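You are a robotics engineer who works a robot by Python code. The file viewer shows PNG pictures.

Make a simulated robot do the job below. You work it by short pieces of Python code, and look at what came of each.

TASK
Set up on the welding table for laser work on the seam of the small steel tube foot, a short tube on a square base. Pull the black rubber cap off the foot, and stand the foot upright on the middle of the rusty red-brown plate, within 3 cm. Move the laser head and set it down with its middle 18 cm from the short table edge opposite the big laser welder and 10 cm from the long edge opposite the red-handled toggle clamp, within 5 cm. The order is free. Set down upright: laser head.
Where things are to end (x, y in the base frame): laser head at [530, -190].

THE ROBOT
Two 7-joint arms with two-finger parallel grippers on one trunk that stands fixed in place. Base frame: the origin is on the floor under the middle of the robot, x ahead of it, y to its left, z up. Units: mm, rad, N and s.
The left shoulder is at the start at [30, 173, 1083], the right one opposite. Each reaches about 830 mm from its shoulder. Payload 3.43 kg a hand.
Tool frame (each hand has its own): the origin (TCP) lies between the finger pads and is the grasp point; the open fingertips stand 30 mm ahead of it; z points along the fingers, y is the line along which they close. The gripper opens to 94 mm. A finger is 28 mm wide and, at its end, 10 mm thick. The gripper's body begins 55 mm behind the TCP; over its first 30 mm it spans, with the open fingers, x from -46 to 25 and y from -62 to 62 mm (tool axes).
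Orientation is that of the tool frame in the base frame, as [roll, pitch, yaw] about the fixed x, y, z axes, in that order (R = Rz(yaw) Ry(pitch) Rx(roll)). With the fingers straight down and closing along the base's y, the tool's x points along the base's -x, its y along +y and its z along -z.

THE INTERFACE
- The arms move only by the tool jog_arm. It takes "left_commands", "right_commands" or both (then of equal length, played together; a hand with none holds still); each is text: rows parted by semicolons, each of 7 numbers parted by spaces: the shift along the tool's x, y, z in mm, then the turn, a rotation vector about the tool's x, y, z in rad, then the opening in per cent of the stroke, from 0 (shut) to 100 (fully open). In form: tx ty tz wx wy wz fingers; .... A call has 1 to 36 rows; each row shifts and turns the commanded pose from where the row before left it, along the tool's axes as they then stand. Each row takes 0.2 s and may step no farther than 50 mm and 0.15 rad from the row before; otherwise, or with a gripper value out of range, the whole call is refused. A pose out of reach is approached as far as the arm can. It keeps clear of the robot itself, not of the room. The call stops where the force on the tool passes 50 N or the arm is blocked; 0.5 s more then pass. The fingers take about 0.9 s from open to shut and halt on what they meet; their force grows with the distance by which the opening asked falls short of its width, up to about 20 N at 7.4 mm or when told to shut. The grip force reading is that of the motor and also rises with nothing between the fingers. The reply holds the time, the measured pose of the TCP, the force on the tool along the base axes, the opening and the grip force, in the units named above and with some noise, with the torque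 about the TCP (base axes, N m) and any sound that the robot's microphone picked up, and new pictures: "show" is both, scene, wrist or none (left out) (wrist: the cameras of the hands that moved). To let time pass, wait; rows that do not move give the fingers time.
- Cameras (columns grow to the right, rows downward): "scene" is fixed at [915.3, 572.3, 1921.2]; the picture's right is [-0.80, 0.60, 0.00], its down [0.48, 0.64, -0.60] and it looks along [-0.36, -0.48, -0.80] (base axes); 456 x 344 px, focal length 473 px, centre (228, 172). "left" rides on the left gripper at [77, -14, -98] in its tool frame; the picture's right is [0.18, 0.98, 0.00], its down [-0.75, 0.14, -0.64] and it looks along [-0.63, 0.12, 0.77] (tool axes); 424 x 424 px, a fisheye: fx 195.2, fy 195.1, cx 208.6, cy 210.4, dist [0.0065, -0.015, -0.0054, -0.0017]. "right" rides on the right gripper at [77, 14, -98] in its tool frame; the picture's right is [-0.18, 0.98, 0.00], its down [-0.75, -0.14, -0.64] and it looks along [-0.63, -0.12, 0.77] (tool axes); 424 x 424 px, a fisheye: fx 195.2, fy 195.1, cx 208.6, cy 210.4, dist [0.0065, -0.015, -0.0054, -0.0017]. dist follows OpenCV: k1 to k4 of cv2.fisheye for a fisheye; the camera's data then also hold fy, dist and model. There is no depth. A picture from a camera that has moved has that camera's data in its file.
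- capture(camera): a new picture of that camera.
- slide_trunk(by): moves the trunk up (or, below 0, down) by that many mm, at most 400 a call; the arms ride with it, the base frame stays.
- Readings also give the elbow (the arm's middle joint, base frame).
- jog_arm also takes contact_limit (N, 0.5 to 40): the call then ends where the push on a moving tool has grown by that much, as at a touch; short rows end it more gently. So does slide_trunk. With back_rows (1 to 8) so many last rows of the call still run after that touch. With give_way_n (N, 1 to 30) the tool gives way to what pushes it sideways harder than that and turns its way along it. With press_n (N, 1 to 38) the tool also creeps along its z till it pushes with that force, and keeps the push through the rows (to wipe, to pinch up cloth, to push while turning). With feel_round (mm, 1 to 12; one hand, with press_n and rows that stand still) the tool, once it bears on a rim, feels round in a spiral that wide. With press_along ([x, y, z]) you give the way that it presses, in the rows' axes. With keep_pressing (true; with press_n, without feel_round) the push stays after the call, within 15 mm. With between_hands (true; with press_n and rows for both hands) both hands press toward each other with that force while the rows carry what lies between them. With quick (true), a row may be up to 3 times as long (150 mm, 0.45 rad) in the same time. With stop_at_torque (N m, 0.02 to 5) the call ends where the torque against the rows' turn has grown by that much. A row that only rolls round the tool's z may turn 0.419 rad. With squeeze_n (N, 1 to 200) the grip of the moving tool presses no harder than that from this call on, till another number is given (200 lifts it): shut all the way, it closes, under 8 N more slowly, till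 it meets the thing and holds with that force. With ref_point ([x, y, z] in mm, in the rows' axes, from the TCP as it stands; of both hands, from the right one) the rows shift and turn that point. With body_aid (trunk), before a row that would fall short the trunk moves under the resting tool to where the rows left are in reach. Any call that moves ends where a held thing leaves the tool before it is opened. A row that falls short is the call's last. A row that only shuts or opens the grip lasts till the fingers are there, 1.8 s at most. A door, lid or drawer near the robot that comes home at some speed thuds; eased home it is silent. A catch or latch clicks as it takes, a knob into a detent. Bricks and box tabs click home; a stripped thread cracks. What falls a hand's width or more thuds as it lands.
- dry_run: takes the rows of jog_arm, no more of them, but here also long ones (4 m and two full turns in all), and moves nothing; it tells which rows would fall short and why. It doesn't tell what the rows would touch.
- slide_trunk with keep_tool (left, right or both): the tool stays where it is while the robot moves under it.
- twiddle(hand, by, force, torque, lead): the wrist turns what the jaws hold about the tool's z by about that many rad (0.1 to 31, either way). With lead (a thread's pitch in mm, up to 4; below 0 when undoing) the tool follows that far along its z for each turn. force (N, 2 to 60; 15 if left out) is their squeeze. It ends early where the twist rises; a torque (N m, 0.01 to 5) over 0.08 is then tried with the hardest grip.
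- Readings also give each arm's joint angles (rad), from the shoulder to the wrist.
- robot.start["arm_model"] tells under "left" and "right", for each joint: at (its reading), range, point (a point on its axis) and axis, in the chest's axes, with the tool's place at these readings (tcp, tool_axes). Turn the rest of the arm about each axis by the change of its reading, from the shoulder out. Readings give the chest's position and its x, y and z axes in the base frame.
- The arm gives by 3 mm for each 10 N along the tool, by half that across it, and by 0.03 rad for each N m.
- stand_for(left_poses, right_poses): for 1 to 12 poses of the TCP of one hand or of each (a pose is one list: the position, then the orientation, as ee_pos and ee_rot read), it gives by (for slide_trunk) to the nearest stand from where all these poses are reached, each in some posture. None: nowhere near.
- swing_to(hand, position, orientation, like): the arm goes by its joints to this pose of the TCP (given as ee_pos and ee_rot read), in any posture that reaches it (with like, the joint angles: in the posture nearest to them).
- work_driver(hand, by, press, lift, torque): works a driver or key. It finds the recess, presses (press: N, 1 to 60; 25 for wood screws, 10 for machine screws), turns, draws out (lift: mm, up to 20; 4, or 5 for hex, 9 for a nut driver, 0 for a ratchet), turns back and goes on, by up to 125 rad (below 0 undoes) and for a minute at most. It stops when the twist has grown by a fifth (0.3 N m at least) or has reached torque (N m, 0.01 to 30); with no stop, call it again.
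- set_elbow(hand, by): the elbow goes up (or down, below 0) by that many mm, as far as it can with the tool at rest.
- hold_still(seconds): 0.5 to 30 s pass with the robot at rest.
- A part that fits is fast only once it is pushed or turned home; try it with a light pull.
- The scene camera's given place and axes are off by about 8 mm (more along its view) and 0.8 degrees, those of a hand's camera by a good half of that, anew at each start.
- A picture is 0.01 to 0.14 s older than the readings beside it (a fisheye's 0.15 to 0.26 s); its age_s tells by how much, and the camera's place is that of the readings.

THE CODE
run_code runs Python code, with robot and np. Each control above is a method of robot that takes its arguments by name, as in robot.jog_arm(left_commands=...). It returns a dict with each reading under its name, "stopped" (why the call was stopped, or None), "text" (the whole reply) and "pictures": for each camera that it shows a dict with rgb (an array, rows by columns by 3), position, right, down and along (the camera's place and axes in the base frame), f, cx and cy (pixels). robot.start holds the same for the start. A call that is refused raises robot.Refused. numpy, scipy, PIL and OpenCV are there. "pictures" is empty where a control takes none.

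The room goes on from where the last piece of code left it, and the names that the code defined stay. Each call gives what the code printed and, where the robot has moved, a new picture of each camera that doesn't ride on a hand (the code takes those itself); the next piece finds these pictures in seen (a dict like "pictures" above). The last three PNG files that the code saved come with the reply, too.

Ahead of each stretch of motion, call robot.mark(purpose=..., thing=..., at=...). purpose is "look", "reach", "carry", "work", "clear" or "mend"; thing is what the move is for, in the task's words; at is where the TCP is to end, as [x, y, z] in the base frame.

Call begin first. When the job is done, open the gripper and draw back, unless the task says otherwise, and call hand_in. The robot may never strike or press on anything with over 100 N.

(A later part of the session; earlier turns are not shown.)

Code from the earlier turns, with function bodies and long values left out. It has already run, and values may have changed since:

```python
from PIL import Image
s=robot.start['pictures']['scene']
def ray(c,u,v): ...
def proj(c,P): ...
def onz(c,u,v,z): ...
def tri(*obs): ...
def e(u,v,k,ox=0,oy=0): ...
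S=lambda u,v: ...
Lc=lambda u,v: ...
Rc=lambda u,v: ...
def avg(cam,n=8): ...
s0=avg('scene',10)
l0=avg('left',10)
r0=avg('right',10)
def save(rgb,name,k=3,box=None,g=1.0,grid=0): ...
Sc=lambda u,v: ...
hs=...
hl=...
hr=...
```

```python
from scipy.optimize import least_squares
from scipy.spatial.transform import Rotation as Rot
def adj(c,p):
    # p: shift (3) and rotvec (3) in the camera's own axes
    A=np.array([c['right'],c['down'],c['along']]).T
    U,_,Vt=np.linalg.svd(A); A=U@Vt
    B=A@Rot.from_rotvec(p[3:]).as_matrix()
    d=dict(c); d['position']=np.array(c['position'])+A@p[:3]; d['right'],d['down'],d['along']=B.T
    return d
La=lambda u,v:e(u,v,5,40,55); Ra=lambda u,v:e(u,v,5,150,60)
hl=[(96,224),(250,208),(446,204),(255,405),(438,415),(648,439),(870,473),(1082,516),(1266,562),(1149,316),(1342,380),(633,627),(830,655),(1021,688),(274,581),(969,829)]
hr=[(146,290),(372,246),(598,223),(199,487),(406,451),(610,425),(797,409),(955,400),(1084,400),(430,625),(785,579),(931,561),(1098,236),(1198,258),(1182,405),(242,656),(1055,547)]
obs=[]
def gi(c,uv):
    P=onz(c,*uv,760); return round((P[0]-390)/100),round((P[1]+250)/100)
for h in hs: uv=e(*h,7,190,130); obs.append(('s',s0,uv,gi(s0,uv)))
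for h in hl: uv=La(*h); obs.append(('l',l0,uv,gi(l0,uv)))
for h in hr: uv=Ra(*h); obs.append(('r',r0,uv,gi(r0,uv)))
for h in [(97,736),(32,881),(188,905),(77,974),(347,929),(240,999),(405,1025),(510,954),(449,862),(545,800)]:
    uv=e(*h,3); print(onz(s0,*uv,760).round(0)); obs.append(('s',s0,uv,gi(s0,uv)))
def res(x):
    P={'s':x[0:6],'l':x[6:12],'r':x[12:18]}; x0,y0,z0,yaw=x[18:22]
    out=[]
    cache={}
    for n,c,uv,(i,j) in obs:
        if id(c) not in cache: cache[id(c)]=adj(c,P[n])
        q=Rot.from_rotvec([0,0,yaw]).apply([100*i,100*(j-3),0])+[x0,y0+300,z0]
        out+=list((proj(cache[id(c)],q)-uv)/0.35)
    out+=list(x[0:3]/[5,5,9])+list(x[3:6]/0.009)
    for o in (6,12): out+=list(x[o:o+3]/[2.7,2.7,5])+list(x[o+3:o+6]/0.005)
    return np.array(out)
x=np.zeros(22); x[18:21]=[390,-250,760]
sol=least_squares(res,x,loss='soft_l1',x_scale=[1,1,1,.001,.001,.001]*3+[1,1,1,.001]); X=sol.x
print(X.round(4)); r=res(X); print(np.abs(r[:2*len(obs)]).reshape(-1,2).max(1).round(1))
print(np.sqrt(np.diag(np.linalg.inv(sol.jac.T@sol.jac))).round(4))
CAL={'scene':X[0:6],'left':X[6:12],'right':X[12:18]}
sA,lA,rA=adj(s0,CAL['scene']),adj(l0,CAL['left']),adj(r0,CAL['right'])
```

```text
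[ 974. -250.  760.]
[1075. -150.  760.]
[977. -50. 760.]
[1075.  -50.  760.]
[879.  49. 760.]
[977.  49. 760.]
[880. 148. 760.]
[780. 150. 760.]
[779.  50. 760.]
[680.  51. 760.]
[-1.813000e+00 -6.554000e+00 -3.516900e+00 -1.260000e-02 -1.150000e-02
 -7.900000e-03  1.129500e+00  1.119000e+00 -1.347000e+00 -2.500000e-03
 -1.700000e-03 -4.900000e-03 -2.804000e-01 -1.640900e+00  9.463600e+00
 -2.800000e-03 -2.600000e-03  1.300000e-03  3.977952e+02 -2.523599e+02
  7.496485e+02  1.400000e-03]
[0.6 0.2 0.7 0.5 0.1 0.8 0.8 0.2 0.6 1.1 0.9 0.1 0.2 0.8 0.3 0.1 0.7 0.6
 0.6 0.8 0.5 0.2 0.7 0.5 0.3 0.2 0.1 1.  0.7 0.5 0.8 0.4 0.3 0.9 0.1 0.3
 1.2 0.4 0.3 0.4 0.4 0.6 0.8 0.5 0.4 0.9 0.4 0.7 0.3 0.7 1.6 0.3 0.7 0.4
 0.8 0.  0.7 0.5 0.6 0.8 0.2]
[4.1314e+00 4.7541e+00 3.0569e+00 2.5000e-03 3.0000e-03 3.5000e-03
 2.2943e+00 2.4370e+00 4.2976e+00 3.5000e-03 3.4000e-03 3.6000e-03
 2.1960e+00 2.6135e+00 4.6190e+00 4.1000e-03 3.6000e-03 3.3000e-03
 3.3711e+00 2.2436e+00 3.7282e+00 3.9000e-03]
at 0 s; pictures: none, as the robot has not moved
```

```python
Sa=lambda u,v:(sA,*e(u,v,7,20,120)); Sc=lambda u,v:(sA,*e(u,v,7,190,130)); S3=lambda u,v:(sA,*e(u,v,3))
L5=lambda u,v:(lA,*La(u,v)); R5=lambda u,v:(rA,*Ra(u,v)); R8=lambda u,v:(rA,*e(u,v,8,170,120)); L6=lambda u,v:(lA,*e(u,v,6,30,80))
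print('plate',tri(Sc(608,414),L5(594,54),R5(712,72)),tri(Sc(615,571),L5(733,180),R5(837,178)),tri(Sc(330,409),L5(428,238),R5(569,281)),tri(L5(537,376),R5(706,372)))
print('table corners',tri(Sc(180,27),L5(54,146),R5(45,213)),tri(Sc(1212,1112),L5(1435,315)))
print('cap top',tri(Sc(686,652),L5(922,354),R5(1069,314)))
print('foot corners',tri(Sc(775,771),L5(998,253),R5(1014,208)),tri(Sc(668,843),L5(968,388)),tri(L5(848,225),R5(924,201)),tri(L5(826,359),R5(922,308)))
print('nozzle',tri(Sa(1340,257),R8(320,90),L6(228,210)))
print('button',tri(Sa(902,455),R8(492,842)))
print('body top corners')
print(tri(Sa(1002,462),R8(558,742)), tri(Sa(895,340),R8(275,775),L6(165,675)), tri(Sa(845,560),R8(570,912)))
print('screws',tri(Sa(962,463),R8(528,772)),tri(Sa(848,525),R8(538,890)),tri(Sa(803,552),R8(545,925)),tri(Sa(706,602),R8(548,1005)))
print('front block', tri(Sa(1095,392),R8(497,572),L6(283,562)),tri(Sa(1035,320),R8(305,598),L6(183,556)))
print('black foot', tri(Sa(782,540),R8(522,945)), tri(Sa(685,590),R8(522,1035)))
print('post top',tri(Sc(101,95),L6(132,988)), 'post foot',onz(*Sc(128,368),750), onz(*L6(412,570),750))
print('leg foot',tri(Sc(735,1235),R5(1148,442),L5(1180,585)))
print('bracket',onz(*Sa(1033,695),758),onz(*Sa(1148,843),758),onz(*R8(714,645),758))
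print('hose',onz(*Sa(490,695),790),onz(*Sa(265,780),770),onz(*Sa(120,735),770))
print('lamp',tri(Sa(905,212),L6(160,1230)), tri(Sa(945,245),L6(162,1172)))
save(l0['rgb'],'a.png',8,(10,170,130,370),g=0.8)
save(r0['rgb'],'b.png',2.5,g=0.7)
```

```text
plate (array([330.3,   5.9, 753.4]), [0.8, 0.7, 0.6]) (array([378.5,  68. , 751.8]), [0.2, 0.8, 0.9]) (array([421.3, -66.8, 744.4]), [4.3, 7.5, 4.7]) (array([473.3,  -4.4, 753.5]), [0.4, 0.4])
table corners (array([ 351.3, -286. ,  749. ]), [1.2, 0.3, 1.4]) (array([349.5, 381.6, 752.3]), [0.3, 0.3])
cap top (array([417.9, 147.3, 836.1]), [0.1, 1.2, 1.1])
foot corners (array([387.3, 177.9, 753.4]), [0.1, 0.1, 0.1]) (array([445.6, 179.1, 761.2]), [0.7, 0.7]) (array([388.3, 116.6, 755. ]), [0.3, 0.3]) (array([446.2, 118.6, 752.8]), [1.6, 1.6])
nozzle (array([ 432.2, -190.7,  786.8]), [1.0, 0.3, 1.2])
button (array([ 653.9, -177.9,  837.5]), [0.7, 0.7])
body top corners
(array([ 621.8, -154.3,  832.3]), [0.4, 0.4]) (array([ 624.2, -239.1,  826.3]), [1.8, 1.5, 0.7]) (array([ 696.6, -154.6,  830.2]), [2.6, 2.6])
screws (array([ 634.4, -164.6,  830.1]), [0.0, 0.0]) (array([ 686.5, -166. ,  829.8]), [0.2, 0.2]) (array([ 706.7, -165.8,  828. ]), [0.6, 0.6]) (array([ 749. , -168. ,  827.9]), [0.4, 0.4])
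front block (array([ 568.5, -166.4,  817.3]), [4.0, 1.0, 3.4]) (array([ 568.7, -219.5,  815.8]), [1.0, 1.1, 0.9])
black foot (array([ 711.3, -174. ,  831. ]), [0.2, 0.2]) (array([ 754.5, -176.6,  833.6]), [1.9, 1.9])
post top (array([ 530. ,  -65.4, 1040.1]), [0.5, 0.5]) post foot [ 482.1813609  -137.68738319  750.        ] [ 608.08745498 -141.15728927  750.        ]
leg foot (array([522.4, 311.2, 750.9]), [1.4, 3.1, 3.5])
bracket [652.15273078 -96.28508791 758.        ] [651.16112273 -11.35230106 758.        ] [653.87284553 -93.33294628 758.        ]
hose [ 833.83966115 -206.07512757  790.        ] [ 922.39889531 -237.14169853  770.        ] [ 960.94578686 -290.89567656  770.        ]
lamp (array([ 653.1, -117. , 1050.2]), [1.2, 1.2]) (array([ 642.4, -114.3, 1032.9]), [2.6, 2.6])
at 0 s; pictures: a.png, b.png
```

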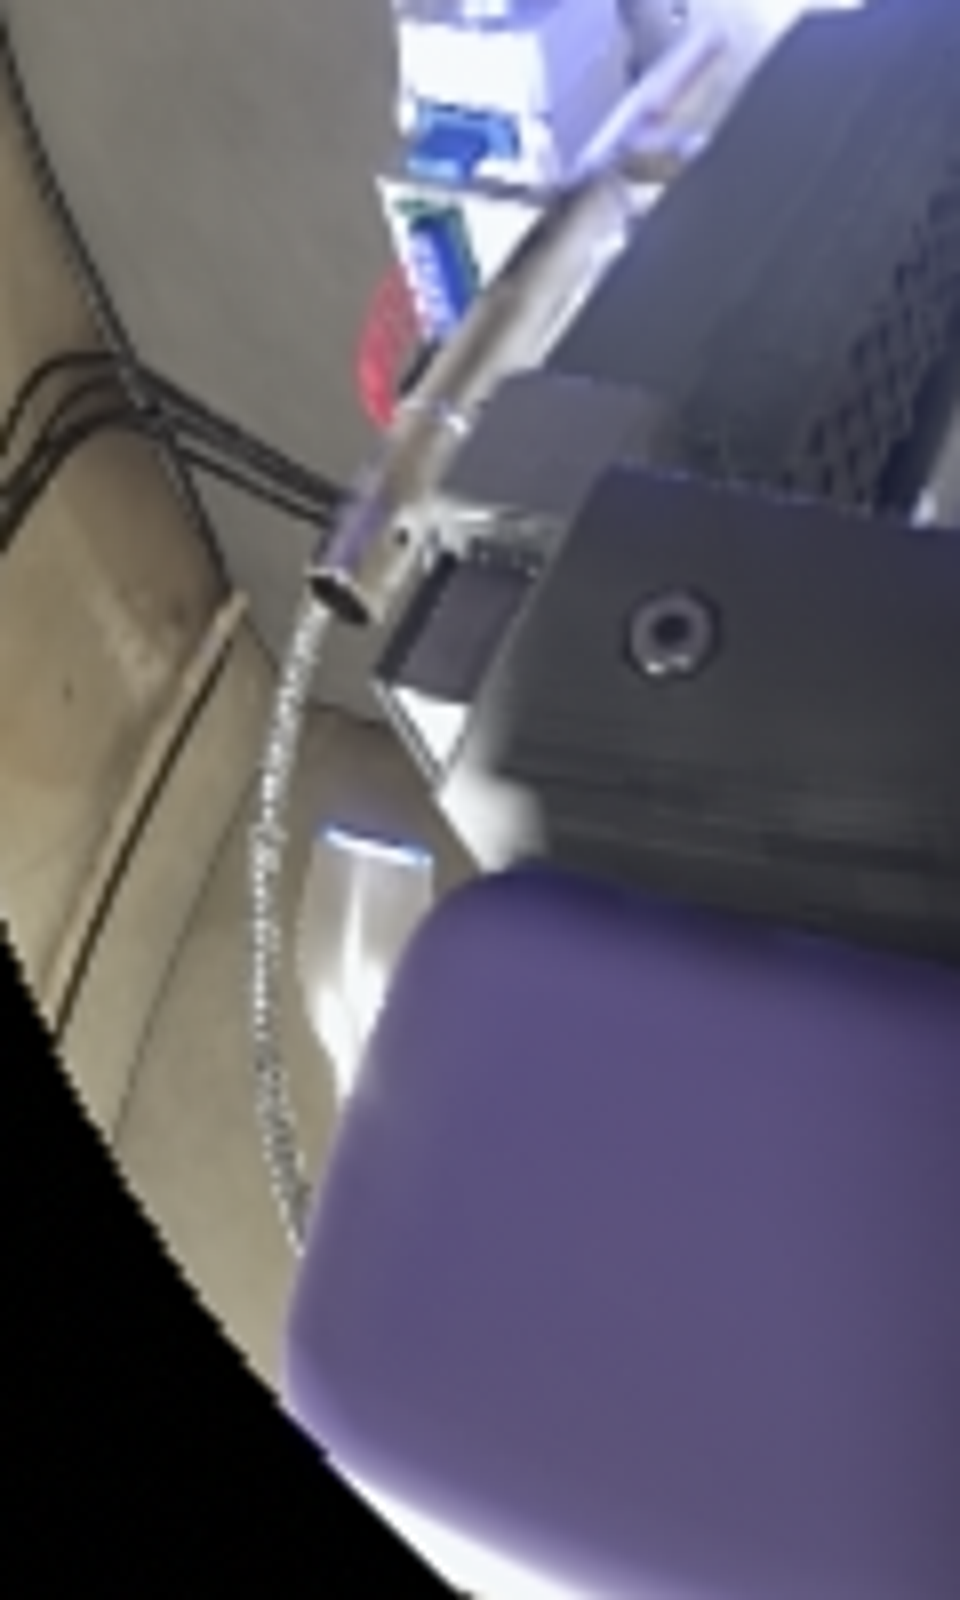

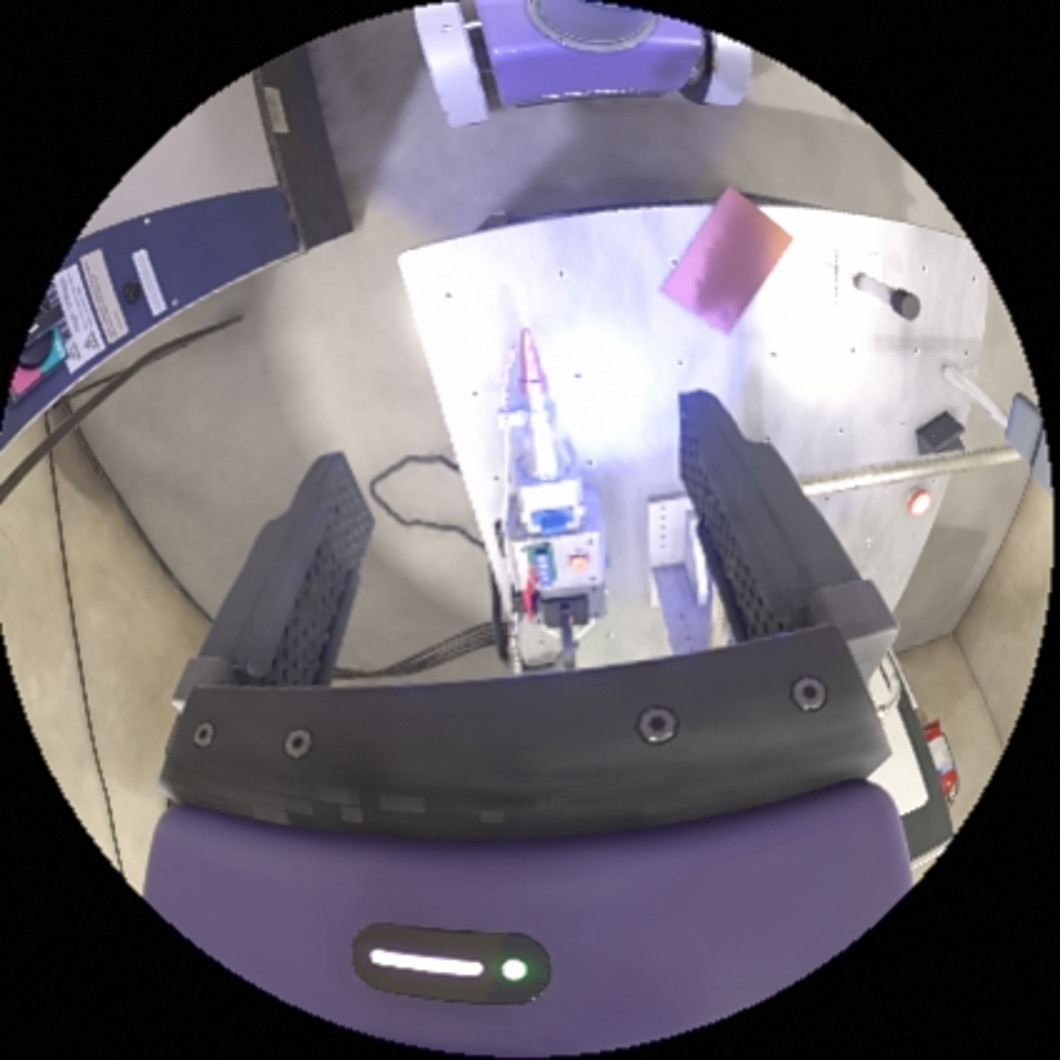

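```python
from PIL import ImageDraw
def Rm(rpy): return Rot.from_euler('xyz',rpy).as_matrix()
def overlay(c,name,k,box,segs,g=1.0):
    a=255*(np.asarray(c['rgb']).astype(float)/255)**g
    im=Image.fromarray(a.astype(np.uint8)).crop(box); im=im.resize((int(im.width*k),int(im.height*k)),Image.BICUBIC)
    d=ImageDraw.Draw(im)
    for A,B,col in segs:
        pts=[tuple((proj(c,np.array(A)*(1-t)+np.array(B)*t)-box[:2]+.5)*k-.5) for t in np.linspace(0,1,8)]
        d.line(pts,fill=col,width=1)
    im.save(name)
def boxsegs(lo,hi,col,R=np.eye(3),p=np.zeros(3)):
    import itertools
    V=list(itertools.product(*zip(lo,hi))); out=[]
    for i in range(8):
        for j in range(i+1,8):
            if bin(i^j).count('1')==1: out.append((R@V[i]+p,R@V[j]+p,col))
    return out
st=robot.start
segs=[]
for h,sy in (('right',14),('left',-14)):
    R=Rm(st[h+'_ee_rot']); p=np.array(st[h+'_ee_pos'])
    segs+=boxsegs((-46,-62,-85),(25,62,-55),'lime',R,p)+boxsegs((-14,47,-55),(14,57,30),'yellow',R,p)+boxsegs((-14,-57,-55),(14,-47,30),'yellow',R,p)
    segs+=boxsegs((60,sy-17,-125),(100,sy+17,-90),'red',R,p)+[(p,p+R@[0,0,-205],'cyan')]
overlay(sA,'a.png',10,(185,0,280,110),segs,g=0.7)
overlay(sA,'b.png',10,(255,65,345,195),segs,g=0.7)
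# rail: epipolar closest approach
def skew(o1,o2pts):
    pass
for uv in [(330,520),(480,690),(640,860)]:
    o,d=ray(*Sc(*uv))
    for z in (880,900,920,940):
        P=o+d*(z-o[2])/d[2]; print(uv,P.round(0),((proj(lA,P)-[40,55]+.5)*5).round(0),((proj(rA,P)-[150,60]+.5)*5).round(0))
L8=lambda u,v:(lA,*e(u,v,8,10,170))
for uv in [(640,415),(580,285),(553,150),(610,100),(720,130),(830,180),(905,210),(945,245)]:
    o,d=ray(*Sa(*uv)); print(uv)
    for z in (850,900,950,1000,1050,1100,1150):
        P=o+d*(z-o[2])/d[2]; print('   ',P.round(0),((proj(lA,P)-[10,170]+.5)*8).round(0),((proj(rA,P)-[170,120]+.5)*8).round(0))
```

```text
(330, 520) [508.  42. 880.] [563. 603.] [916. 556.]
(330, 520) [516.  52. 900.] [578. 658.] [957. 597.]
(330, 520) [524.  62. 920.] [595. 718.] [998. 640.]
(330, 520) [532.  72. 940.] [613. 783.] [1038.  684.]
(480, 690) [508. 132. 880.] [827. 641.] [1075.  541.]
(480, 690) [516. 141. 900.] [847. 698.] [1109.  580.]
(480, 690) [524. 149. 920.] [868. 758.] [1143.  619.]
(480, 690) [531. 157. 940.] [891. 823.] [1175.  661.]
(640, 860) [505. 219. 880.] [1072.  676.] [1191.  527.]
(640, 860) [513. 225. 900.] [1093.  731.] [1219.  563.]
(640, 860) [521. 232. 920.] [1115.  789.] [1247.  600.]
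(640, 860) [529. 239. 940.] [1137.  850.] [1273.  638.]
(640, 415)
    [ 731. -248.  850.] [415. 457.] [ 317. 1053.]
    [ 740. -210.  900.] [440. 597.] [ 438. 1176.]
    [ 748. -172.  950.] [476. 756.] [ 572. 1309.]
    [ 757. -134. 1000.] [526. 932.] [ 717. 1450.]
    [ 765.  -96. 1050.] [ 593. 1124.] [ 868. 1592.]
    [ 774.  -58. 1100.] [ 679. 1326.] [1019. 1729.]
    [ 782.  -20. 1150.] [ 786. 1530.] [1164. 1855.]
(580, 285)
    [ 720. -321.  850.] [270. 401.] [ 102. 1056.]
    [ 729. -280.  900.] [288. 536.] [ 218. 1181.]
    [ 738. -239.  950.] [316. 689.] [ 352. 1318.]
    [ 747. -197. 1000.] [357. 861.] [ 500. 1465.]
    [ 756. -156. 1050.] [ 416. 1052.] [ 661. 1616.]
    [ 765. -115. 1100.] [ 496. 1256.] [ 828. 1764.]
    [ 775.  -73. 1150.] [ 599. 1466.] [ 992. 1900.]
(553, 150)
    [ 696. -393.  850.] [138. 324.] [-115. 1032.]
    [ 706. -349.  900.] [148. 453.] [  -5. 1159.]
    [ 716. -304.  950.] [167. 602.] [ 124. 1301.]
    [ 727. -259. 1000.] [198. 771.] [ 274. 1457.]
    [ 737. -215. 1050.] [247. 961.] [ 443. 1620.]
    [ 747. -170. 1100.] [ 319. 1168.] [ 624. 1782.]
    [ 757. -126. 1150.] [ 417. 1386.] [ 810. 1934.]
(610, 100)
    [ 663. -404.  850.] [ 96. 254.] [-180.  974.]
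    [ 675. -359.  900.] [101. 385.] [ -69. 1105.]
    [ 687. -314.  950.] [116. 536.] [  63. 1254.]
    [ 698. -269. 1000.] [143. 710.] [ 219. 1419.]
    [ 710. -224. 1050.] [188. 907.] [ 396. 1594.]
    [ 722. -178. 1100.] [ 258. 1124.] [ 589. 1769.]
    [ 733. -133. 1150.] [ 356. 1354.] [ 788. 1932.]
(720, 130)
    [ 633. -361.  850.] [133. 203.] [-96. 899.]
    [ 647. -318.  900.] [137. 341.] [  25. 1037.]
    [ 660. -275.  950.] [152. 502.] [ 170. 1194.]
    [ 673. -232. 1000.] [180. 689.] [ 338. 1368.]
    [ 686. -189. 1050.] [229. 901.] [ 527. 1552.]
    [ 699. -145. 1100.] [ 304. 1135.] [ 727. 1734.]
    [ 712. -102. 1150.] [ 412. 1380.] [ 926. 1900.]
(830, 180)
    [ 609. -309.  850.] [197. 162.] [ 36. 823.]
    [ 624. -268.  900.] [202. 309.] [170. 967.]
    [ 638. -228.  950.] [219. 482.] [ 328. 1131.]
    [ 652. -187. 1000.] [251. 683.] [ 508. 1313.]
    [ 666. -146. 1050.] [306. 912.] [ 704. 1502.]
    [ 680. -105. 1100.] [ 391. 1163.] [ 905. 1687.]
    [ 694.  -65. 1150.] [ 510. 1423.] [1096. 1853.]
(905, 210)
    [ 592. -276.  850.] [243. 128.] [128. 765.]
    [ 607. -237.  900.] [249. 281.] [270. 912.]
    [ 622. -198.  950.] [266. 463.] [ 437. 1082.]
    [ 637. -159. 1000.] [301. 674.] [ 624. 1268.]
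    [ 652. -119. 1050.] [361. 916.] [ 824. 1462.]
    [ 667.  -80. 1100.] [ 452. 1179.] [1023. 1649.]
    [ 682.  -41. 1150.] [ 579. 1450.] [1207. 1816.]
(945, 245)
    [ 588. -250.  850.] [291. 125.] [214. 741.]
    [ 603. -212.  900.] [300. 283.] [362. 891.]
    [ 619. -174.  950.] [320. 470.] [ 532. 1061.]
    [ 634. -136. 1000.] [359. 687.] [ 720. 1247.]
    [ 649.  -98. 1050.] [423. 935.] [ 918. 1440.]
    [ 664.  -60. 1100.] [ 520. 1204.] [1110. 1625.]
    [ 679.  -22. 1150.] [ 651. 1477.] [1285. 1789.]
at 0 s; pictures: a.png, b.png
```

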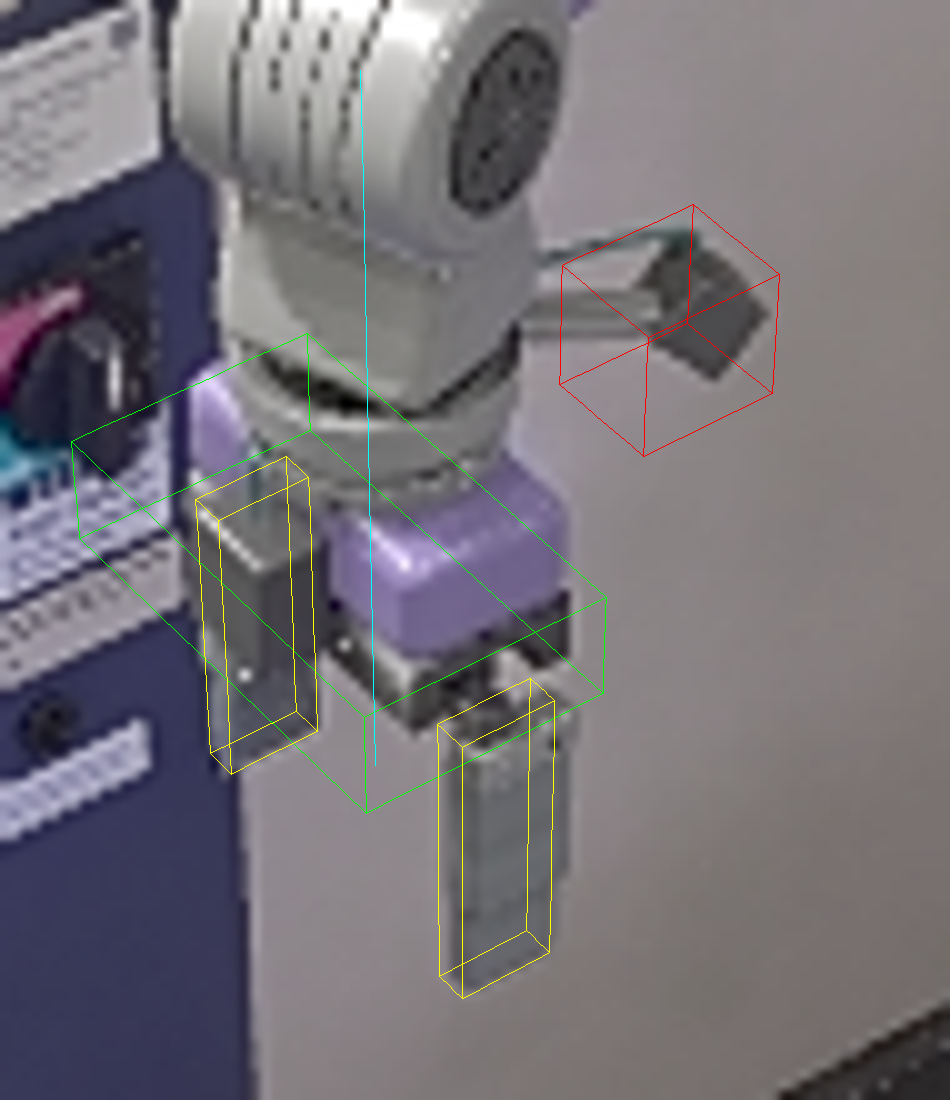

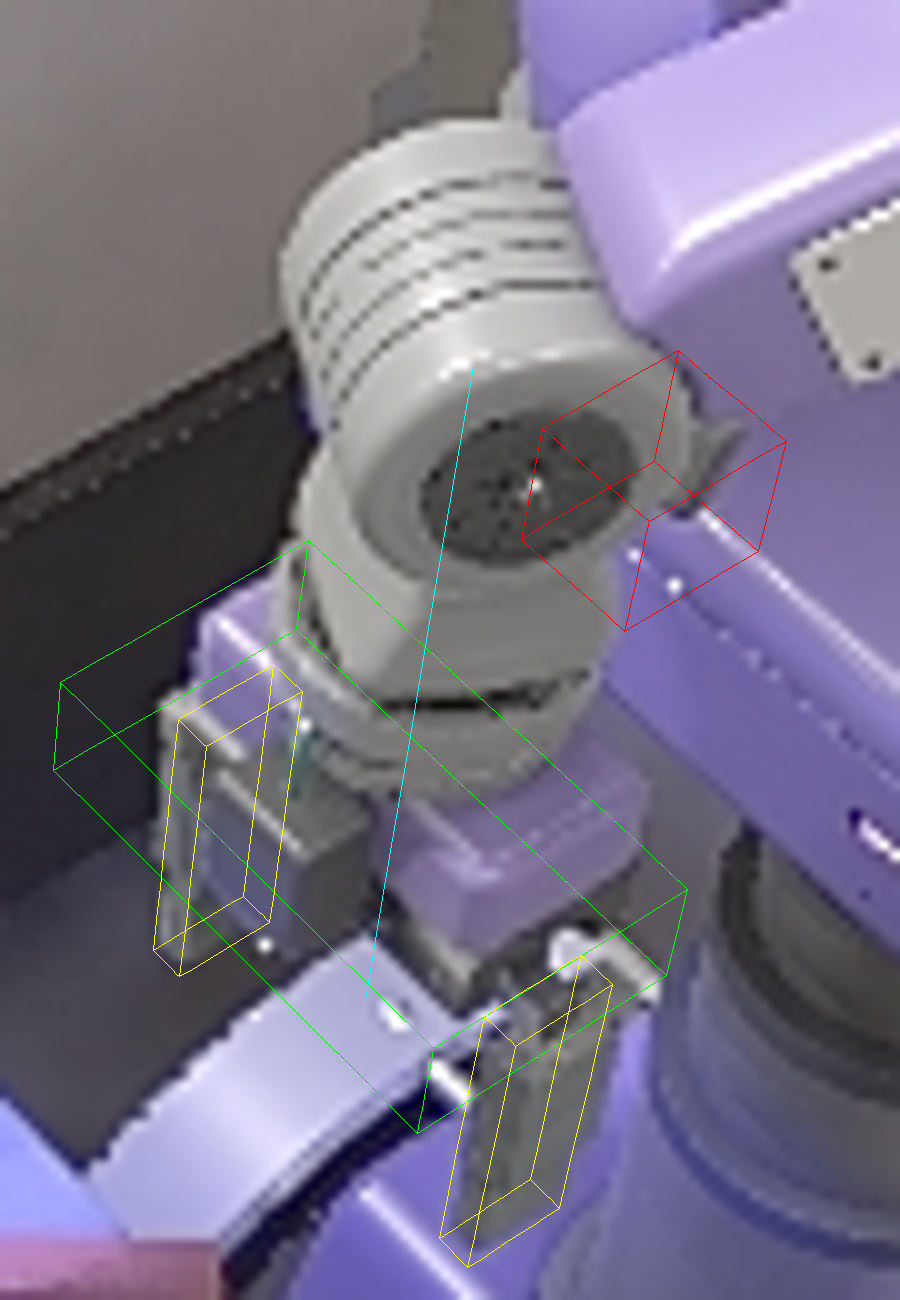

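```python
AM=robot.start['arm_model']
def fk(h,q,chest):
    m=AM[h]; R=np.eye(3); t=np.zeros(3); pts=[]
    for i in range(7):
        a=np.array(m['axis'][i]); a=a/np.linalg.norm(a); p=np.array(m['point'][i])
        pts.append(R@p+t+chest)
        Ri=Rot.from_rotvec(a*(q[i]-m['at'][i])).as_matrix()
        t=t+R@(p-Ri@p); R=R@Ri
    return R@np.array(m['tcp'])+t+chest, R@np.array(m['tool_axes']).T, np.array(pts)
def ik(h,p,R,q0,chest):
    rg=np.array(AM[h]['range'])
    def f(q):
        a,B,_=fk(h,q,chest); return np.r_[a-p,200*Rot.from_matrix(R.T@B).as_rotvec(),0.5*(q-q0)]
    r=least_squares(f,np.clip(q0,rg[:,0]+.02,rg[:,1]-.02),bounds=(rg[:,0]+.01,rg[:,1]-.01)); return r.x,np.linalg.norm(r.fun[:6])
def ori(az,tilt,roll=0):
    # fingers lean by tilt (deg) from straight down toward azimuth az; camera on the under/rear side
    R0=np.diag([-1.,1,-1])
    return Rot.from_euler('z',az,degrees=True).as_matrix()@Rot.from_euler('y',-tilt,degrees=True).as_matrix()@R0@Rot.from_euler('z',roll,degrees=True).as_matrix()
def pose6(p,R): return [float(v) for v in np.r_[p,Rot.from_matrix(R).as_euler('xyz')]]
chest=np.array(st['chest position'])
print(ori(0,50).round(2))
F=np.array([417.5,148,0]); PL=np.array([401.5,1,0])
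for az in (45,60,75,90):
    R=ori(az,50); q=np.array(st['right_joint angles'])
    for C in (F,PL):
        p=C+[0,0,780]-15*R[:,2]
        q,er=ik('right',p,R,q,chest); print('R',az,q.round(2),round(er,2),fk('right',q,chest)[2][[3,5]].round(0).tolist())
for az in (-45,-60,-75,-90,-105):
  for tl in (0,20):
    R=ori(az,tl); p=F+[0,0,828]-19*R[:,2]
    q,er=ik('left',p,R,np.array(st['left_joint angles']),chest); print('L',az,tl,q.round(2),round(er,2),fk('left',q,chest)[2][[3,5]].round(0).tolist())
for tl in (0,20,30,45):
    R=ori(0,tl); q=np.array(st['right_joint angles'])
    for xx in (665,550):
        q,er=ik('right',np.array([xx,-196,805]),R,q,chest); print('H',tl,q.round(2),round(er,2),fk('right',q,chest)[2][[3,5]].round(0).tolist())
```

```text
[[-0.64  0.    0.77]
 [ 0.    1.    0.  ]
 [-0.77  0.   -0.64]]
R 45 [-0.57  1.23 -0.11  2.09 -0.07 -0.83 -0.26] 0.01 [[297.0, -41.0, 1213.0], [298.0, 29.0, 921.0]]
R 45 [-0.28  1.1  -0.27  2.35 -0.47 -1.03 -0.26] 0.0 [[324.0, -142.0, 1217.0], [282.0, -118.0, 921.0]]
R 60 [-0.33  1.19  0.01  2.04 -0.41 -0.66 -0.39] 0.01 [[325.0, -106.0, 1201.0], [333.0, 2.0, 921.0]]
R 60 [-0.01  1.03 -0.12  2.25 -0.82 -0.76 -0.37] 0.0 [[325.0, -219.0, 1212.0], [317.0, -145.0, 921.0]]
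R 75 [-0.08  1.2   0.2   1.93 -0.83 -0.38 -0.39] 0.0 [[341.0, -171.0, 1175.0], [374.0, -15.0, 921.0]]
R 75 [ 0.22  1.02  0.09  2.12 -1.33 -0.47 -0.19] 0.0 [[316.0, -277.0, 1195.0], [358.0, -162.0, 921.0]]
R 90 [ 0.35  1.41  0.7   1.77 -1.01  0.21 -0.74] 0.01 [[341.0, -266.0, 1076.0], [418.0, -21.0, 921.0]]
R 90 [ 0.83  1.34  0.84  1.96 -0.96  0.42 -1.07] 0.0 [[264.0, -396.0, 1058.0], [402.0, -168.0, 921.0]]
L -45 0 [-0.02  0.71  0.02  2.02 -0.75  0.55 -0.08] 0.0 [[268.0, 244.0, 1293.0], [418.0, 148.0, 1052.0]]
L -45 20 [ 0.1   0.62 -0.03  2.23 -0.9   0.06 -0.06] 0.0 [[245.0, 278.0, 1303.0], [363.0, 202.0, 1038.0]]
L -60 0 [ 0.02  0.71  0.07  2.02 -0.8   0.57 -0.3 ] 0.0 [[268.0, 253.0, 1290.0], [418.0, 148.0, 1052.0]]
L -60 20 [ 0.39  0.65  0.28  2.16 -0.85  0.25 -0.44] 0.0 [[240.0, 326.0, 1279.0], [379.0, 214.0, 1038.0]]
L -75 0 [ 0.07  0.72  0.12  2.02 -0.85  0.59 -0.52] 0.0 [[268.0, 260.0, 1286.0], [418.0, 148.0, 1052.0]]
L -75 20 [ 0.53  0.71  0.44  2.09 -0.76  0.41 -0.82] 0.0 [[239.0, 349.0, 1259.0], [398.0, 222.0, 1038.0]]
L -90 0 [ 0.1   0.72  0.17  2.02 -0.89  0.61 -0.75] 0.0 [[268.0, 267.0, 1283.0], [418.0, 148.0, 1052.0]]
L -90 20 [ 0.58  0.76  0.52  2.01 -0.7   0.56 -1.13] 0.0 [[244.0, 358.0, 1243.0], [418.0, 225.0, 1038.0]]
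L -105 0 [ 0.14  0.73  0.21  2.02 -0.93  0.63 -0.99] 0.0 [[269.0, 273.0, 1280.0], [418.0, 148.0, 1052.0]]
L -105 20 [ 0.58  0.81  0.55  1.93 -0.67  0.7  -1.41] 0.0 [[253.0, 358.0, 1231.0], [437.0, 222.0, 1038.0]]
H 0 [ 0.08  1.56  0.02  0.23 -0.38  1.3   0.01] 11.01 [[352.0, -185.0, 1046.0], [649.0, -195.0, 1011.0]]
H 0 [ 0.04  1.04 -0.08  1.37 -0.42  0.76  0.23] 0.0 [[325.0, -233.0, 1204.0], [550.0, -196.0, 1010.0]]
H 20 [ 0.09  1.19  0.    1.05 -0.57  0.57  0.28] 0.0 [[342.0, -229.0, 1154.0], [595.0, -196.0, 998.0]]
H 20 [-0.1   0.94 -0.3   1.72 -0.56  0.15  0.44] 0.0 [[310.0, -211.0, 1244.0], [480.0, -196.0, 998.0]]
H 30 [ 0.01  1.14 -0.17  1.26 -0.59  0.23  0.41] 0.0 [[337.0, -216.0, 1179.0], [563.0, -196.0, 983.0]]
H 30 [-0.25  0.98 -0.5   1.85 -0.41 -0.18  0.4 ] 0.0 [[310.0, -175.0, 1248.0], [448.0, -196.0, 983.0]]
H 45 [-0.13  1.15 -0.4   1.47 -0.17 -0.25  0.15] 0.0 [[337.0, -184.0, 1187.0], [520.0, -196.0, 950.0]]
H 45 [-0.21  1.01 -0.47  1.98 -0.11 -0.61  0.09] 0.0 [[317.0, -179.0, 1236.0], [405.0, -196.0, 950.0]]
at 0 s; pictures: none, as the robot has not moved
```

```python
from scipy.spatial import cKDTree
from scipy.interpolate import PchipInterpolator, CubicSpline
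CMD={h:(np.array(st[h+'_ee_pos'],float),Rm(st[h+'_ee_rot']),100.) for h in ('left','right')}
last=st
def meas(h,r=None):
    r=r or last; return np.array(r[h+'_ee_pos'],float),Rm(r[h+'_ee_rot'])
def ease(t): return 0.5*t+0.5*(3*t*t-2*t**3)
def path(start,ways,n,ez=ease):
    # ways: list of (p,R,open,t) with t in (0,1]; smooth interpolation through them
    p0,R0,o0=start; T=[0]+[w[3] for w in ways]
    P=PchipInterpolator(T,np.array([p0]+[w[0] for w in ways]))
    V=PchipInterpolator(T,np.array([np.zeros(3)]+[Rot.from_matrix(R0.T@w[1]).as_rotvec() for w in ways]))
    O=[o0]+[w[2] for w in ways]
    return [(P(t),R0@Rot.from_rotvec(V(t)).as_matrix(),float(np.interp(t,T,O))) for t in [ez((i+1)/n) for i in range(n)]]
def rows(start,poses):
    p,R,_=start; out=[]
    for q,Q,o in poses:
        d=R.T@(q-p); w=Rot.from_matrix(R.T@Q).as_rotvec()
        assert np.linalg.norm(d)<=50 and np.linalg.norm(w)<=.15,(np.linalg.norm(d),np.linalg.norm(w))
        out.append('%.2f %.2f %.2f %.5f %.5f %.5f %.1f'%(*d,*w,o)); p,R=q,Q
    return '; '.join(out)
def show(r):
    print('t',r['time_s'],'stopped',r['stopped'])
    for h in ('left','right'):
        print(h,r[h+'_ee_pos'],r[h+'_ee_rot'],'F',r[h+'_wrist_force'],'M',r[h+'_moment'],'w',r[h+'_width'],'g',r[h+'_grip_force'],'elb',r[h+'_elbow'])
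    print('chest',r['chest position'])
def go(left=None,right=None,dry=False,**kw):
    global last
    a={}
    if left: a['left_commands']=rows(CMD['left'],left)
    if right: a['right_commands']=rows(CMD['right'],right)
    if dry: print(robot.dry_run(**a)['text']); return
    r=robot.jog_arm(**a,**kw); last=r
    for h,ps in (('left',left),('right',right)):
        if ps:
            CMD[h]=ps[-1]
            p,R=meas(h); print(h,'err',(p-CMD[h][0]).round(1),Rot.from_matrix(R@CMD[h][1].T).as_rotvec().round(3))
    show(r); return r
def boxpts(lo,hi,s=5):
    g=[np.linspace(a,b,max(2,int(np.ceil((b-a)/s))+1)) for a,b in zip(lo,hi)]
    G=np.stack(np.meshgrid(*g),-1).reshape(-1,3)
    return G[((G==lo)|(G==hi)).any(1)]
def cyl(r,z0,z1):
    return np.array([(r*np.cos(a),r*np.sin(a),z) for a in np.linspace(0,6.28,36) for z in np.linspace(z0,z1,10)])
def handpts(h,p,R,o,fing=True):
    w=o*.47; sy=14 if h=='right' else -14
    Ps=[boxpts((-25,-62,-112),(25,62,-55),7),boxpts((-48,-22,-105),(-25,22,-55)),boxpts((66,sy-15,-122),(100,sy+15,-90)),cyl(45,-180,-112)]
    u=np.random.RandomState(0).randn(400,3); Ps.append(u/np.linalg.norm(u,axis=1)[:,None]*62+[0,0,-205])
    if fing:
        for sg in (1,-1):
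            Ps+=[boxpts((-14,w,5),(14,w+10,30),4)*[1,sg,1],boxpts((-15,w,-55),(15,w+16,5),4)*[1,sg,1]]
    return np.vstack(Ps)@R.T+p
def segd(P,A,B):
    A=np.array(A,float);B=np.array(B,float); t=np.clip((P-A)@(B-A)/((B-A)@(B-A)),0,1); return np.linalg.norm(P-A-t[:,None]*(B-A),axis=1).min()
OBS={'rail':((526,-65,920),(522,311,920),11),'leg':((522,311,750),(522,311,900),11),'post':((530,-65,850),(530,-65,1040),11),'rail2':((530,-65,920),(1030,-65,920),11),'lamp':((640,-112,1035),(668,-140,1070),22),'neck':((738,-240,850),(738,-215,1070),8),'neck2':((738,-215,1070),(668,-140,1080),10),'tube':((417.5,148,750),(417.5,148,823),13)}
def clear(h,poses,obs=None):
    obs=obs or OBS; out={}
    for p,R,o in poses:
        P=handpts(h,p,R,o)
        for k,(A,B,r) in obs.items(): out[k]=min(out.get(k,1e9),round(segd(P,A,B)-r))
        m=P[:,0]>340
        if m.any(): out['table']=min(out.get('table',1e9),round(P[m,2].min()-754))
    return out
def hh(Ls,Rs): return [round(cKDTree(handpts('left',*a)).query(handpts('right',*b))[0].min()) for a,b in zip(Ls,Rs)]
RH=ori(75,50); RP=ori(-90,15)
pH=F+[0,0,780]-15*RH[:,2]; pP=F+[0,0,827]-19*RP[:,2]
print('final',hh([(pP,RP,27)],[(pH,RH,21)]),hh([(pP,RP,50)],[(pH,RH,21)]),clear('left',[(pP,RP,50)]),clear('right',[(pH,RH,50)]))
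preH=pH-55*RH[:,2]; preP=pP-60*RP[:,2]
Rp=path(CMD['right'],[(np.array([385,-30,915.]),ori(50,33),70,.62),(preH,RH,55,1)],16)
Lp=path(CMD['left'],[(np.array([415,168,985.]),ori(-56,9),70,.62),(preP,RP,55,1)],16)
print(hh(Lp,Rp),clear('left',Lp),clear('right',Rp))
go(Lp,Rp,dry=True)
print(preH,preP)
```

```text
final [2] [2] {'rail': 33, 'leg': 99, 'post': 196, 'rail2': 196, 'lamp': 301, 'neck': 447, 'neck2': 357, 'tube': 11, 'table': 59} {'rail': 68, 'leg': 155, 'post': 91, 'rail2': 91, 'lamp': 221, 'neck': 353, 'neck2': 285, 'tube': 11, 'table': 6}
[178, 173, 167, 161, 156, 152, 149, 142, 132, 121, 108, 95, 83, 71, 61, 54] {'rail': 42, 'leg': 112, 'post': 155, 'rail2': 190, 'lamp': 256, 'neck': 405, 'neck2': 301, 'tube': 46, 'table': 117} {'rail': 66, 'leg': 196, 'post': 84, 'rail2': 85, 'lamp': 196, 'neck': 303, 'neck2': 232, 'tube': 21, 'table': 41}
every row is in reach
[403.62131761  96.20405218 824.99513268] [417.5        168.44670456 903.30814028]
at 0 s; pictures: scene
```

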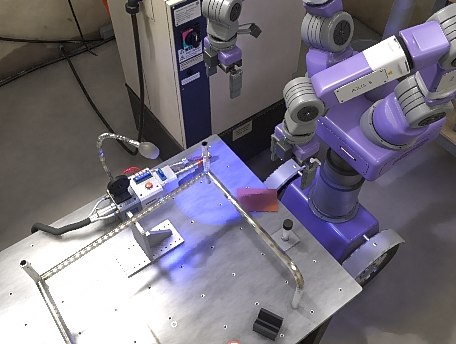

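```python
for az,tl,az2,tl2 in [(80,50,-100,15),(80,54,-100,15),(80,54,-95,15),(80,54,-100,22),(75,54,-105,20)]:
    RH=ori(az,tl); RP=ori(az2,tl2)
    pH=F+[0,0,779]-15*RH[:,2]; pP=F+[0,0,829]-20*RP[:,2]
    P=handpts('right',pH,RH,50,False)
    print(az,tl,az2,tl2,hh([(pP,RP,27)],[(pH,RH,21)]),hh([(pP,RP,50)],[(pH,RH,21)]),clear('left',[(pP,RP,50)]),clear('right',[(pH,RH,50)]),P[:,2].min().round())
RH=ori(80,54); RP=ori(-100,20)
pH=F+[0,0,779]-15*RH[:,2]; pP=F+[0,0,829]-20*RP[:,2]
preH=pH-55*RH[:,2]; preP=pP-55*RP[:,2]
Rp=path(CMD['right'],[(np.array([388,-35,915.]),ori(52,35),70,.62),(preH,RH,55,1)],16)
Lp=path(CMD['left'],[(np.array([415,172,980.]),ori(-62,12),70,.62),(preP,RP,55,1)],16)
print(hh(Lp,Rp),clear('left',Lp),clear('right',Rp))
go(Lp,Rp,dry=True)
print(preH,preP)
```

```text
80 50 -100 15 [8] [8] {'rail': 25, 'leg': 80, 'post': 193, 'rail2': 194, 'lamp': 291, 'neck': 439, 'neck2': 350, 'tube': 11, 'table': 62} {'rail': 61, 'leg': 152, 'post': 77, 'rail2': 77, 'lamp': 208, 'neck': 339, 'neck2': 272, 'tube': 11, 'table': 5} 770.0
80 54 -100 15 [11] [11] {'rail': 25, 'leg': 80, 'post': 193, 'rail2': 194, 'lamp': 291, 'neck': 439, 'neck2': 350, 'tube': 11, 'table': 62} {'rail': 66, 'leg': 153, 'post': 75, 'rail2': 76, 'lamp': 212, 'neck': 337, 'neck2': 277, 'tube': 11, 'table': 5} 760.0
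80 54 -95 15 [10] [10] {'rail': 29, 'leg': 90, 'post': 195, 'rail2': 195, 'lamp': 295, 'neck': 443, 'neck2': 354, 'tube': 11, 'table': 62} {'rail': 66, 'leg': 153, 'post': 75, 'rail2': 76, 'lamp': 212, 'neck': 337, 'neck2': 277, 'tube': 11, 'table': 5} 760.0
80 54 -100 22 [12] [12] {'rail': 23, 'leg': 72, 'post': 198, 'rail2': 203, 'lamp': 303, 'neck': 446, 'neck2': 365, 'tube': 11, 'table': 60} {'rail': 66, 'leg': 153, 'post': 75, 'rail2': 76, 'lamp': 212, 'neck': 337, 'neck2': 277, 'tube': 11, 'table': 5} 760.0
75 54 -105 20 [12] [12] {'rail': 19, 'leg': 65, 'post': 195, 'rail2': 195, 'lamp': 295, 'neck': 440, 'neck2': 356, 'tube': 11, 'table': 61} {'rail': 73, 'leg': 155, 'post': 91, 'rail2': 91, 'lamp': 226, 'neck': 352, 'neck2': 290, 'tube': 11, 'table': 5} 760.0
[179, 174, 169, 165, 161, 159, 157, 149, 139, 128, 116, 103, 91, 81, 72, 66] {'rail': 29, 'leg': 82, 'post': 155, 'rail2': 190, 'lamp': 256, 'neck': 406, 'neck2': 301, 'tube': 44, 'table': 112} {'rail': 60, 'leg': 195, 'post': 78, 'rail2': 80, 'lamp': 193, 'neck': 303, 'neck2': 231, 'tube': 22, 'table': 37}
every row is in reach
[407.66609713  92.22916541 820.14496766] [421.9543381  173.26180666 899.47694656]
at 0 s; pictures: scene
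```

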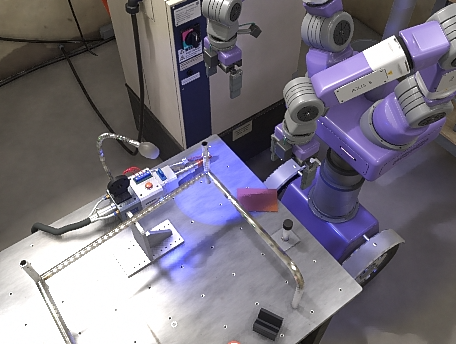

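```python
RH=ori(80,52); RP=ori(-97,18)
pH=F+[0,0,779]-15*RH[:,2]; pP=F+[0,0,829]-20*RP[:,2]
preH=pH-55*RH[:,2]; preP=pP-55*RP[:,2]
Rp=path(CMD['right'],[(np.array([388,-35,915.]),ori(52,34),70,.62),(preH,RH,55,1)],16)
Lp=path(CMD['left'],[(np.array([415,170,980.]),ori(-60,11),70,.62),(preP,RP,55,1)],16)
robot.mark(purpose='reach',thing='steel tube foot and its black rubber cap',at=pH.round().tolist())
r=go(Lp,Rp)
l1=avg('left',4); r1=avg('right',4)
l1A,r1A=adj(l1,CAL['left']),adj(r1,CAL['right'])
def circ(c,r,col,n=16): 
    pts=[np.array(c)+[r*np.cos(a),r*np.sin(a),0] for a in np.linspace(0,2*np.pi,n+1)]
    return [(pts[i],pts[i+1],col) for i in range(n)]
segs=circ(F+[0,0,836],12.5,'lime')+circ(F+[0,0,754],10,'lime')+boxsegs(F+[-30,-30,750],F+[30,30,754],'red')
overlay(l1A,'a.png',3,(0,0,424,424),segs); overlay(r1A,'b.png',3,(0,0,424,424),segs)
```

```text
left err [ 0.3 -0.7  0.9] [-0.    -0.003 -0.001]
right err [-0.9  0.4 -0.8] [0.001 0.001 0.004]
t 3.9 stopped None
left [420.6, 170.3, 901.2] [3.138, 0.314, 1.447] F [0.1, -0.9, -0.9] M [0.02, 0.02, 0.0] w 52.1 g 0.0 elb [222.5, 318.6, 1300.0]
right [407.0, 94.1, 821.3] [3.14, 0.908, -1.743] F [0.1, 0.0, 1.1] M [-0.01, 0.05, -0.02] w 52.0 g 0.1 elb [318.1, -154.5, 1224.7]
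chest [-0.1, 0.5, 1084.1]
at 4 s; pictures: scene, a.png, b.png
```

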